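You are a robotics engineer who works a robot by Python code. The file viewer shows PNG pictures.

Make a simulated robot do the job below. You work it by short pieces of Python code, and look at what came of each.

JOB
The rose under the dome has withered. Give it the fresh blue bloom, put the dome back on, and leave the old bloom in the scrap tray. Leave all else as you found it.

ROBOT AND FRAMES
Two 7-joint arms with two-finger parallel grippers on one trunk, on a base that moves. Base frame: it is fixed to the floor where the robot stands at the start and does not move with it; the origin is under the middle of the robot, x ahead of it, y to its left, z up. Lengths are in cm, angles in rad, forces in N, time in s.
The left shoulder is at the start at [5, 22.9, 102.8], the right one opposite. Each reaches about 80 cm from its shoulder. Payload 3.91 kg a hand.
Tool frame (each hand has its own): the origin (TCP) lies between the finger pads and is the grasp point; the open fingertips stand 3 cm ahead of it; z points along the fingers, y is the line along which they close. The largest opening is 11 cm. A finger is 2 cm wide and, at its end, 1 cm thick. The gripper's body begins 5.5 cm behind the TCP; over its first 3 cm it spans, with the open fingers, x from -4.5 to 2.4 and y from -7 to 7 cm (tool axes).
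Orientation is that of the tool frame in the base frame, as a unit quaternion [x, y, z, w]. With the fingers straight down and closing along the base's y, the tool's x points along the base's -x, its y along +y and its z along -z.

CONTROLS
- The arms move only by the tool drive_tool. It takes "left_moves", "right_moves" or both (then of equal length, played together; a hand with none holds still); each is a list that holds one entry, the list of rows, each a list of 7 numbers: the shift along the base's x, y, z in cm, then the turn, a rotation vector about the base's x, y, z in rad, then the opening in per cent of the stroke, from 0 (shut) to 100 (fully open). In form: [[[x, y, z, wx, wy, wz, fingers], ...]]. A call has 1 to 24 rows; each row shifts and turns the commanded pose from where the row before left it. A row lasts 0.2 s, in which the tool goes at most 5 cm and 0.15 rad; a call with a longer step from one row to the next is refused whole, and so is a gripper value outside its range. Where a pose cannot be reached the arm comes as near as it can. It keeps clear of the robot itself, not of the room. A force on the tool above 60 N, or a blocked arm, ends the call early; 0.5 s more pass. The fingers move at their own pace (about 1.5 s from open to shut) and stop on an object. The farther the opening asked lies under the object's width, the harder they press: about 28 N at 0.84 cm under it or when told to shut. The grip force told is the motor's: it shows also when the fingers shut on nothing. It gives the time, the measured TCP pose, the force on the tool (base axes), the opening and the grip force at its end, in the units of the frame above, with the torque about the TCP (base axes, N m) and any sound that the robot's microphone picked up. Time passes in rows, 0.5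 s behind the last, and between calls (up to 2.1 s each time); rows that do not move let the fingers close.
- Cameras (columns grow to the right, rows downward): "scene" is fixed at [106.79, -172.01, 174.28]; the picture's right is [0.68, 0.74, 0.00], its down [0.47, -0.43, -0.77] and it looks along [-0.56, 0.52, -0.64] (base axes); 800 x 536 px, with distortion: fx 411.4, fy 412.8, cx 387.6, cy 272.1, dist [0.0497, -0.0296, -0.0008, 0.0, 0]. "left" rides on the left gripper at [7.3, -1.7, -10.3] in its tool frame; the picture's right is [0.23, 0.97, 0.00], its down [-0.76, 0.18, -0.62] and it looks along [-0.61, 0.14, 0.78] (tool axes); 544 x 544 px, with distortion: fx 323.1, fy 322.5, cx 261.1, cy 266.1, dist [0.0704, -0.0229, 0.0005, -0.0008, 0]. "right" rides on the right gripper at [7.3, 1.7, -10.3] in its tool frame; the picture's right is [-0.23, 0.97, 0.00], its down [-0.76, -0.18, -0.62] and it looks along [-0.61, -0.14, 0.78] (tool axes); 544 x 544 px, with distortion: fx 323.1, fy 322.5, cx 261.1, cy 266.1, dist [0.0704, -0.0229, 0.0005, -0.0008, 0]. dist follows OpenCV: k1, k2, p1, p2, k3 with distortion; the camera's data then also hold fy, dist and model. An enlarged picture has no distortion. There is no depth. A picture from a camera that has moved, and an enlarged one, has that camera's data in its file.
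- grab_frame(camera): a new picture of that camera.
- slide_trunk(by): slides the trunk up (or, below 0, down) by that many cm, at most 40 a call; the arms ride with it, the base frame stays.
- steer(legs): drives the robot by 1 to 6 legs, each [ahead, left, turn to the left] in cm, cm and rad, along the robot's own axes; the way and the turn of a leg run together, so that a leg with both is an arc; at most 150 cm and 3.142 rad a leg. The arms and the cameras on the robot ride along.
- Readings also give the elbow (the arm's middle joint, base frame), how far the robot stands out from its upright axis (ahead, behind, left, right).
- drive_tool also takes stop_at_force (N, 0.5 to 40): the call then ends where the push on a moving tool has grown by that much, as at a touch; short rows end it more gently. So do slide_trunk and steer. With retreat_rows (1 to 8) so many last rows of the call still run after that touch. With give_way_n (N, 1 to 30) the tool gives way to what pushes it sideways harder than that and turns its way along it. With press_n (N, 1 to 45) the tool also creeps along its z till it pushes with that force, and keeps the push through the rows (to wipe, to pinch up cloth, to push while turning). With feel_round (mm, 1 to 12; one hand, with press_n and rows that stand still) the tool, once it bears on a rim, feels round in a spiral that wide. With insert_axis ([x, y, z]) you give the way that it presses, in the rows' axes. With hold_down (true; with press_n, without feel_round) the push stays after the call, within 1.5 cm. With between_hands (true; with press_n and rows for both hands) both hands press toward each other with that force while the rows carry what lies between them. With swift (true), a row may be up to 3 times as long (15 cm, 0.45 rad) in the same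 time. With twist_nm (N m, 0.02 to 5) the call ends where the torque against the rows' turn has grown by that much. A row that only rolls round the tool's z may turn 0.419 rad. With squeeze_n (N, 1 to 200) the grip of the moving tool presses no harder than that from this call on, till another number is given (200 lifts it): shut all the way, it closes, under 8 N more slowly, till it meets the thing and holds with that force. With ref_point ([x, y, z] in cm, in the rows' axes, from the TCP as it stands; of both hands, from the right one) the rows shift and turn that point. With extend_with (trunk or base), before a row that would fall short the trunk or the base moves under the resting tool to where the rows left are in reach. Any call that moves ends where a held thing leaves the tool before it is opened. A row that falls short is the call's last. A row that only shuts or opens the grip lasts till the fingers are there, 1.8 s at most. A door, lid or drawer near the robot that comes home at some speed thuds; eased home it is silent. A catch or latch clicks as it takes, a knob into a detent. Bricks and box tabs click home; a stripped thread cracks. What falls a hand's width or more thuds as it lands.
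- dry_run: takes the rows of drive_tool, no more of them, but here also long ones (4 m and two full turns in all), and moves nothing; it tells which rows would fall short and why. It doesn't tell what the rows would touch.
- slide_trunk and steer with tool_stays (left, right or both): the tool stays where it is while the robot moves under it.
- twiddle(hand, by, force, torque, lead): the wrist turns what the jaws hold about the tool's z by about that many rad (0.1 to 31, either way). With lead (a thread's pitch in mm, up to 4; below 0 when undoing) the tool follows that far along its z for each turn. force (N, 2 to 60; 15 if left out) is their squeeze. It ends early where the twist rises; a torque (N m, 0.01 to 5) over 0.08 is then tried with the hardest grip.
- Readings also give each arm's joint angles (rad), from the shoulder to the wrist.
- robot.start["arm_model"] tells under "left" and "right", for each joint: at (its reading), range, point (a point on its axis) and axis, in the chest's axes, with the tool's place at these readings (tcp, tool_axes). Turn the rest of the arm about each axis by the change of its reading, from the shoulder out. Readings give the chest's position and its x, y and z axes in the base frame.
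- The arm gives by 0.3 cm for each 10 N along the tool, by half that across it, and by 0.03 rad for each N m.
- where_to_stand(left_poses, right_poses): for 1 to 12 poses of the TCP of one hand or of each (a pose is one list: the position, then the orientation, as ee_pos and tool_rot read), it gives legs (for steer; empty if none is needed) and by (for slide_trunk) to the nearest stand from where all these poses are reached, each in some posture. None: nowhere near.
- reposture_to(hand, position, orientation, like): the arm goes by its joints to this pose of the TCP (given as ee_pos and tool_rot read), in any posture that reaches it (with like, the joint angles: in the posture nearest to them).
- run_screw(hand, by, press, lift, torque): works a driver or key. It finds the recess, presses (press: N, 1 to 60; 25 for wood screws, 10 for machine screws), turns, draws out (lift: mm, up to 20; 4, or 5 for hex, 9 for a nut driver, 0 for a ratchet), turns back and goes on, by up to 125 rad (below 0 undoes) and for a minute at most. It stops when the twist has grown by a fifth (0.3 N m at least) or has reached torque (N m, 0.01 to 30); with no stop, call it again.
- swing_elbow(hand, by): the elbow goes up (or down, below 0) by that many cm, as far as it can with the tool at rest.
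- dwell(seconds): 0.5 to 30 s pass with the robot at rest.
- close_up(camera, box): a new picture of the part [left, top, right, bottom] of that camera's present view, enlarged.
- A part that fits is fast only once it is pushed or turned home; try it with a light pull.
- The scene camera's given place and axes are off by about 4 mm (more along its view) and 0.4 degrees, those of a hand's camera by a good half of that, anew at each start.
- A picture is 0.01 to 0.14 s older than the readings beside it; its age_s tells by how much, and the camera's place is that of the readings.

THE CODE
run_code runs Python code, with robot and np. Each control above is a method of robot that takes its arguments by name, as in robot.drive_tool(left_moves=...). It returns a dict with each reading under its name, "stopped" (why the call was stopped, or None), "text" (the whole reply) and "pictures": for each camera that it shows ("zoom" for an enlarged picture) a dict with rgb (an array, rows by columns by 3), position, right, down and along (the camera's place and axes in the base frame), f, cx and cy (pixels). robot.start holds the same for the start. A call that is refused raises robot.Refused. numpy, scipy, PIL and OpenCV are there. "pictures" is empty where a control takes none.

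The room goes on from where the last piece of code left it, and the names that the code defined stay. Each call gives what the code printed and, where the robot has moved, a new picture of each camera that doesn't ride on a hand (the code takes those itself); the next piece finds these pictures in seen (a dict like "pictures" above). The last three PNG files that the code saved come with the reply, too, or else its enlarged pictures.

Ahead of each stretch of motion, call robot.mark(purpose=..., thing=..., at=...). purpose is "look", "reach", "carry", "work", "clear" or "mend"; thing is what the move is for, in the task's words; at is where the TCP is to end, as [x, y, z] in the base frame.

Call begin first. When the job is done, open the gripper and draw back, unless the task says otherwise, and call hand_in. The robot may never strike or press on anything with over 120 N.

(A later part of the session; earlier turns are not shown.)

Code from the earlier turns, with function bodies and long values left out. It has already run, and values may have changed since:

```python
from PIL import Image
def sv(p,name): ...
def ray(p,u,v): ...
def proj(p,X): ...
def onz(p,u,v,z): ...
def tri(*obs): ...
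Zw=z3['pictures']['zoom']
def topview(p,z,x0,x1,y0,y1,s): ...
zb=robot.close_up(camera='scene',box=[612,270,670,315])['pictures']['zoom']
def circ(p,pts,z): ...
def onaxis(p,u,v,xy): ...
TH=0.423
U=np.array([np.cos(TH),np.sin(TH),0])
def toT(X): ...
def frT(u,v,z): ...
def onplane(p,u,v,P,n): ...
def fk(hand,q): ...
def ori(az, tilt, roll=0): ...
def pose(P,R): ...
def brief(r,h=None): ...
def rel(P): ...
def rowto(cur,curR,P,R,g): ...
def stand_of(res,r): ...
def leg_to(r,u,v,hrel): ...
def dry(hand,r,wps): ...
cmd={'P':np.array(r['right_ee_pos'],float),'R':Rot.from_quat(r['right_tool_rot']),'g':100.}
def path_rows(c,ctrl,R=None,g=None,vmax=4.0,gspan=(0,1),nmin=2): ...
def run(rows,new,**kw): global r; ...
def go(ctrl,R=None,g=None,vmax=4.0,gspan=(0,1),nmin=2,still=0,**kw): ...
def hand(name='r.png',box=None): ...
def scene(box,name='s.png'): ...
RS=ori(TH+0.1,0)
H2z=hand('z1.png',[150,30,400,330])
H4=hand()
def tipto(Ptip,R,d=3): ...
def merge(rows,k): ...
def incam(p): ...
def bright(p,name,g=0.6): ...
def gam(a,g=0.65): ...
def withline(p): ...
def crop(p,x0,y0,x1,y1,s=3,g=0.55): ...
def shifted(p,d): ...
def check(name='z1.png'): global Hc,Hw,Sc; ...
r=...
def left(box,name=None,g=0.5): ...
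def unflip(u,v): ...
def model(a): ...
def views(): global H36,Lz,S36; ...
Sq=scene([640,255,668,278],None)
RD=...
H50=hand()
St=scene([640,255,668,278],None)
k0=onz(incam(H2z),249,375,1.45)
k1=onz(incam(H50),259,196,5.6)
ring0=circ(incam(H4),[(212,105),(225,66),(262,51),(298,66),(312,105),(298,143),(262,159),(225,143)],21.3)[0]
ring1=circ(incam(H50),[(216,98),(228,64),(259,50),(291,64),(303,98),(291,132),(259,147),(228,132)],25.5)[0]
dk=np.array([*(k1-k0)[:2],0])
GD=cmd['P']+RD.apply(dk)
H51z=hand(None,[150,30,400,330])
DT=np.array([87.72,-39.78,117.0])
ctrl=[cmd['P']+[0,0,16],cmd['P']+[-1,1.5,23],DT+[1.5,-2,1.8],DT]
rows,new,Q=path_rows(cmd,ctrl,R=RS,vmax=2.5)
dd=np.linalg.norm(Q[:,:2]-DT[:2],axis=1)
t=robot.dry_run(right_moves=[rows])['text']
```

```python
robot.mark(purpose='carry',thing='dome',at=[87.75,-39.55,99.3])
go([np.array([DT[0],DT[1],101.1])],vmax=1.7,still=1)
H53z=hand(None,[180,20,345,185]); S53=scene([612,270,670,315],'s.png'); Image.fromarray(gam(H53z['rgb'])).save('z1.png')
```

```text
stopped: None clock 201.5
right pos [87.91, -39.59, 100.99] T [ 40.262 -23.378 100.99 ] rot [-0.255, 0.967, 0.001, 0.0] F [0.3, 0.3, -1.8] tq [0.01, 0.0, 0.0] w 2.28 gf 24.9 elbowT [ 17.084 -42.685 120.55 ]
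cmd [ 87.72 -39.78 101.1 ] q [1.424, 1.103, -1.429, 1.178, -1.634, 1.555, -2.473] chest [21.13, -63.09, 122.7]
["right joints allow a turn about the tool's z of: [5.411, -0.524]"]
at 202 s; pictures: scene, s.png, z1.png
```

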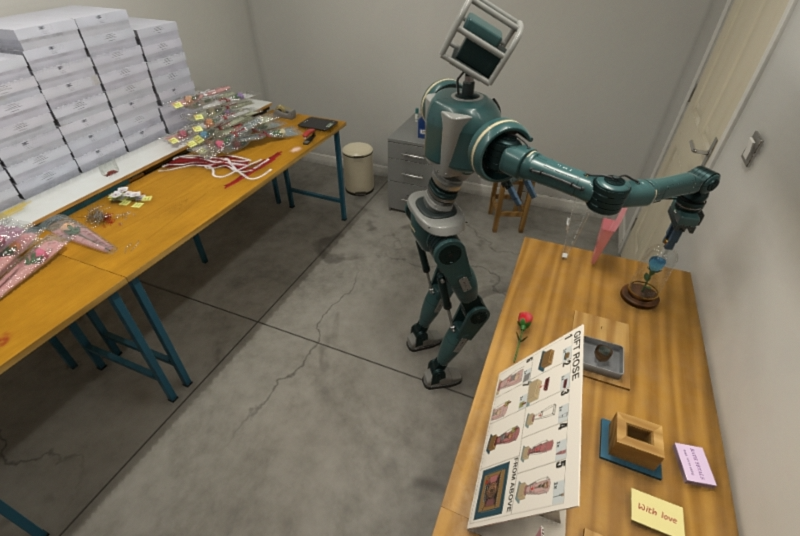

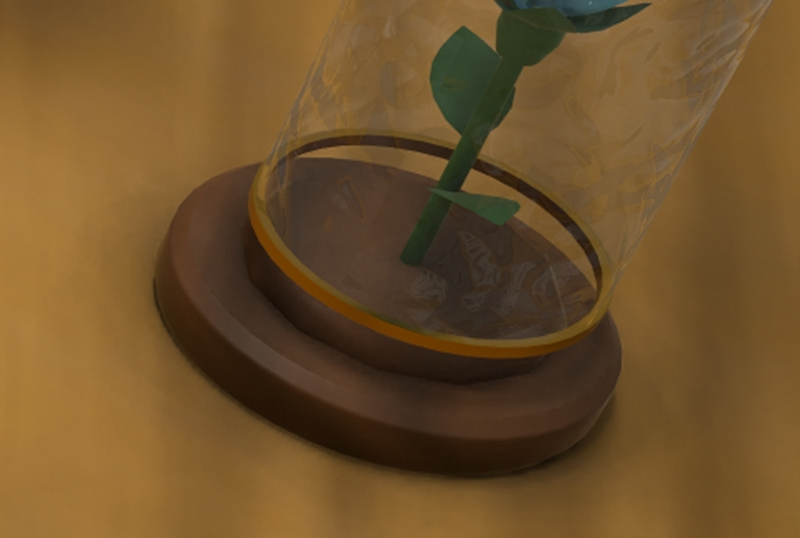

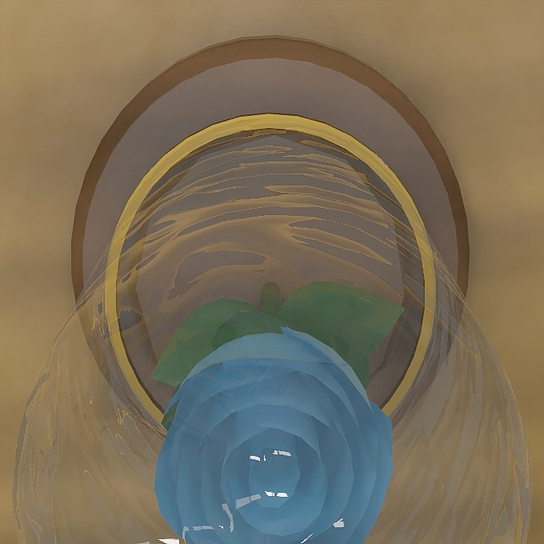

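```python
robot.mark(purpose='carry',thing='dome',at=[87.78,-39.6,99.3])
d=-0.1*U; dz=[0.2,0.3,0.3,0.3,0.25,0.2,0.2,0.15,0.15,0.15]
rows=[[float(d[0]) if i==0 else 0,float(d[1]) if i==0 else 0,-z_,0,0,0,0] for i,z_ in enumerate(dz)]
c0=cmd['P']+d
run(rows,{'P':c0-[0,0,sum(dz)]},stop_at_force=3); cmd['P'][:2]=c0[:2]
H54z=hand(None,[180,20,345,185]); S54=scene([612,270,670,315],None); Image.fromarray(gam(H54z['rgb'])).save('z1.png')
Image.fromarray(np.hstack([zb['rgb'][:,120:660],S54['rgb'][:,120:660]])).save('z2.png')
```

```text
stopped: stopped in row 8 (right hand): the force on the tool changed by as much as was asked; the commanded pose now lies on the row's line, as far along as the tool got clock 203.7
right pos [87.66, -39.61, 99.41] T [ 40.026 -23.294  99.41 ] rot [-0.255, 0.967, 0.001, 0.0] F [0.4, 1.4, -0.3] tq [0.03, -0.04, -0.02] w 2.28 gf 24.9 elbowT [ 17.091 -42.546 120.15 ]
cmd [ 87.66 -39.61  99.41] q [1.393, 1.103, -1.435, 1.18, -1.635, 1.518, -2.471] chest [21.11, -63.09, 122.7]
["right joints allow a turn about the tool's z of: [5.411, -0.524]", "stopped in row 8 (right hand): the force on the tool changed by as much as was asked; the commanded pose now lies on the row's line, as far along as the tool got"]
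at 204 s; pictures: scene, z1.png, z2.png
```

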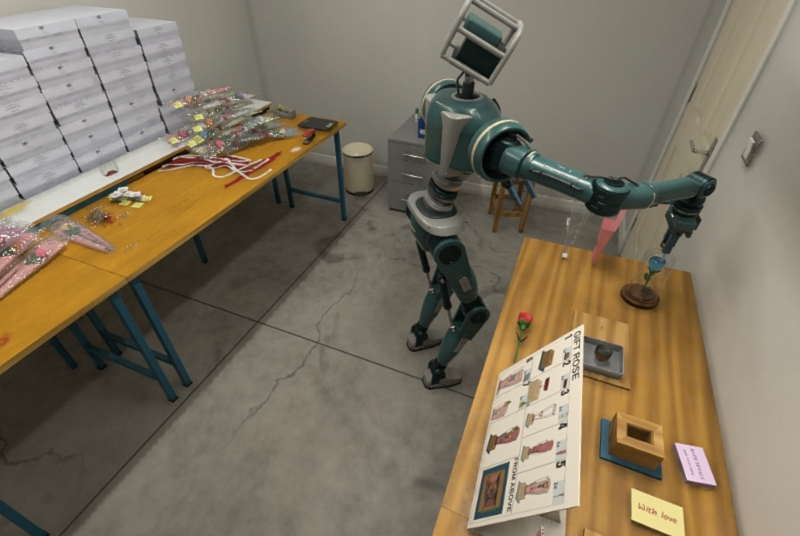

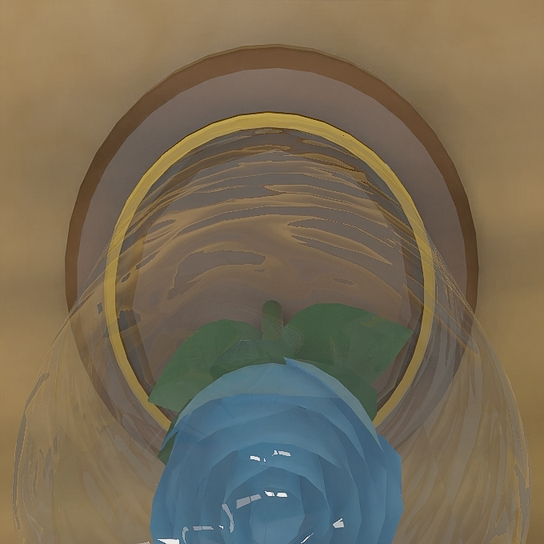

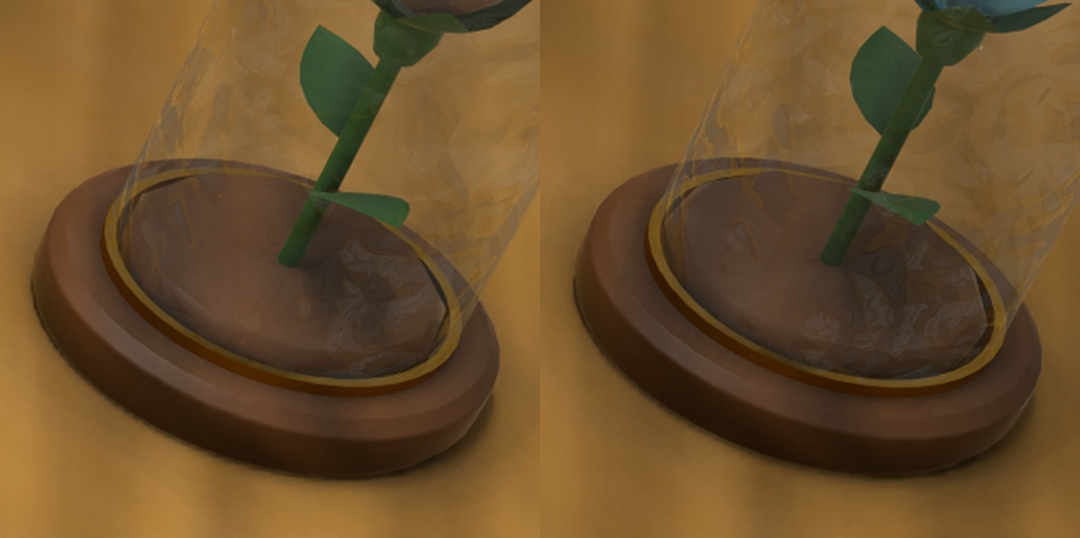

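```python
END=frT(28,-34,115)
robot.mark(purpose='clear',thing='dome',at=[float(x) for x in END])
run([[0,0,0,0,0,0,55]],{'g':55.})
go([cmd['P']+[0,0,8],cmd['P']+[0,0,14],END],R=ori(TH,0),g=100,gspan=(0.3,0.9),vmax=2.8)
Fz=scene([450,160,780,536],None); Fd=scene([600,220,700,320],'z1.png'); Ft=scene([555,295,655,395],'z2.png')
Image.fromarray(np.hstack([Zw['rgb'][:,280:720],Fz['rgb'][:,280:720]])).save('z3.png'); brief(r,'left')
```

```text
stopped: None clock 204.4
right pos [87.65, -39.62, 99.5] T [ 40.013 -23.299  99.5  ] rot [-0.255, 0.967, 0.001, 0.0] F [-0.7, -0.5, 0.3] tq [0.0, -0.04, 0.0] w 6.09 gf 0.1 elbowT [ 17.002 -42.55  120.57 ]
cmd [ 87.629 -39.821  99.41 ] q [1.393, 1.107, -1.435, 1.187, -1.635, 1.518, -2.468] chest [21.11, -63.09, 122.7]
["right joints allow a turn about the tool's z of: [5.411, -0.524]"]
stopped: None clock 207.7
right pos [81.14, -53.97, 115.22] T [ 28.186 -33.711 115.22 ] rot [-0.208, 0.978, 0.0, 0.004] F [-0.3, 0.3, -0.9] tq [0.02, -0.02, 0.01] w 10.98 gf 0.0 elbowT [  9.104 -54.709 123.41 ]
cmd [ 81.089 -54.309 115.   ] q [1.621, 1.573, -1.25, 1.773, -1.499, 1.93, -2.234] chest [21.11, -63.09, 122.7]
["right joints allow a turn about the tool's z of: [5.236, -0.698]"]
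stopped: None clock 207.7
left pos [39.41, -42.21, 97.32] T [-5.039 -5.858 97.32 ] rot [0.036, 0.919, -0.016, 0.392] F [0.2, 0.2, 0.3] tq [0.01, 0.0, -0.03] w 7.7 gf 0.1 elbowT [-32.992  24.569 101.56 ]
at 208 s; pictures: scene, z1.png, z2.png, z3.png
```

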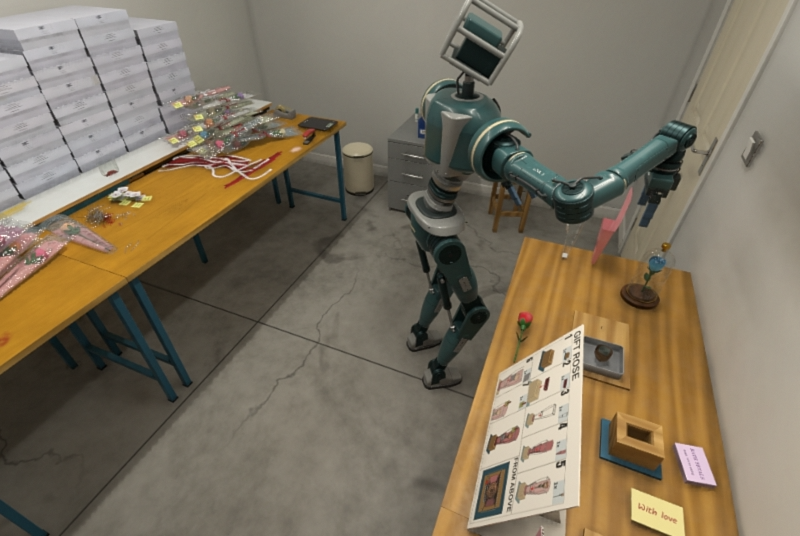

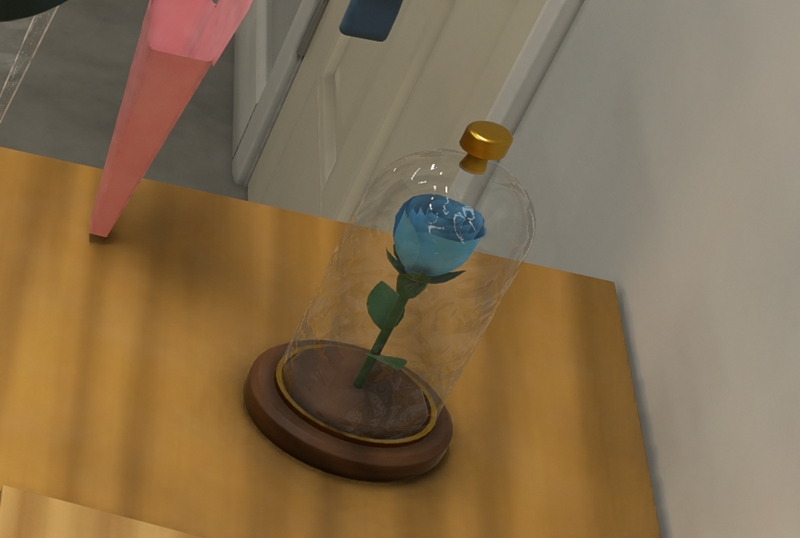

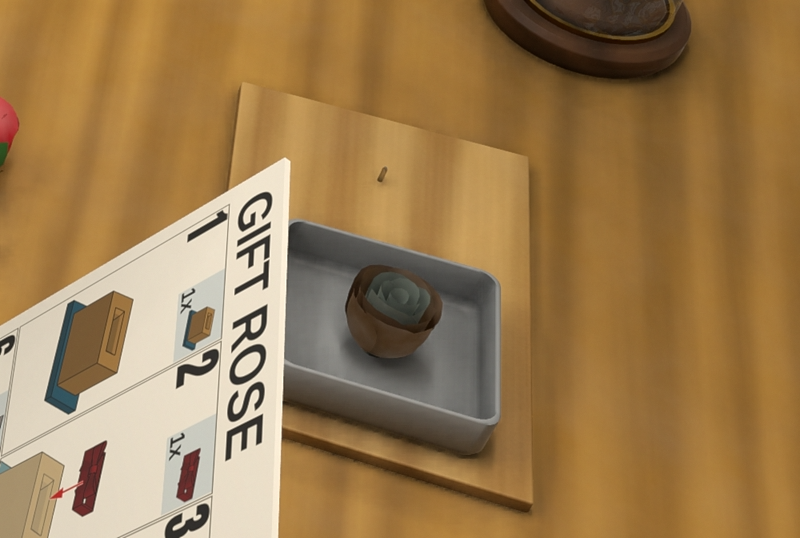

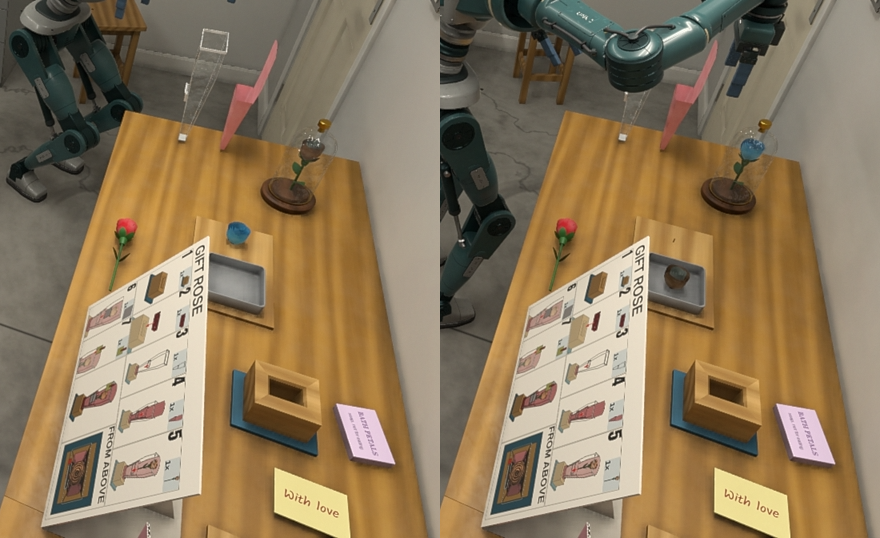

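Request:
hand_in()

```text
Handed in.
```

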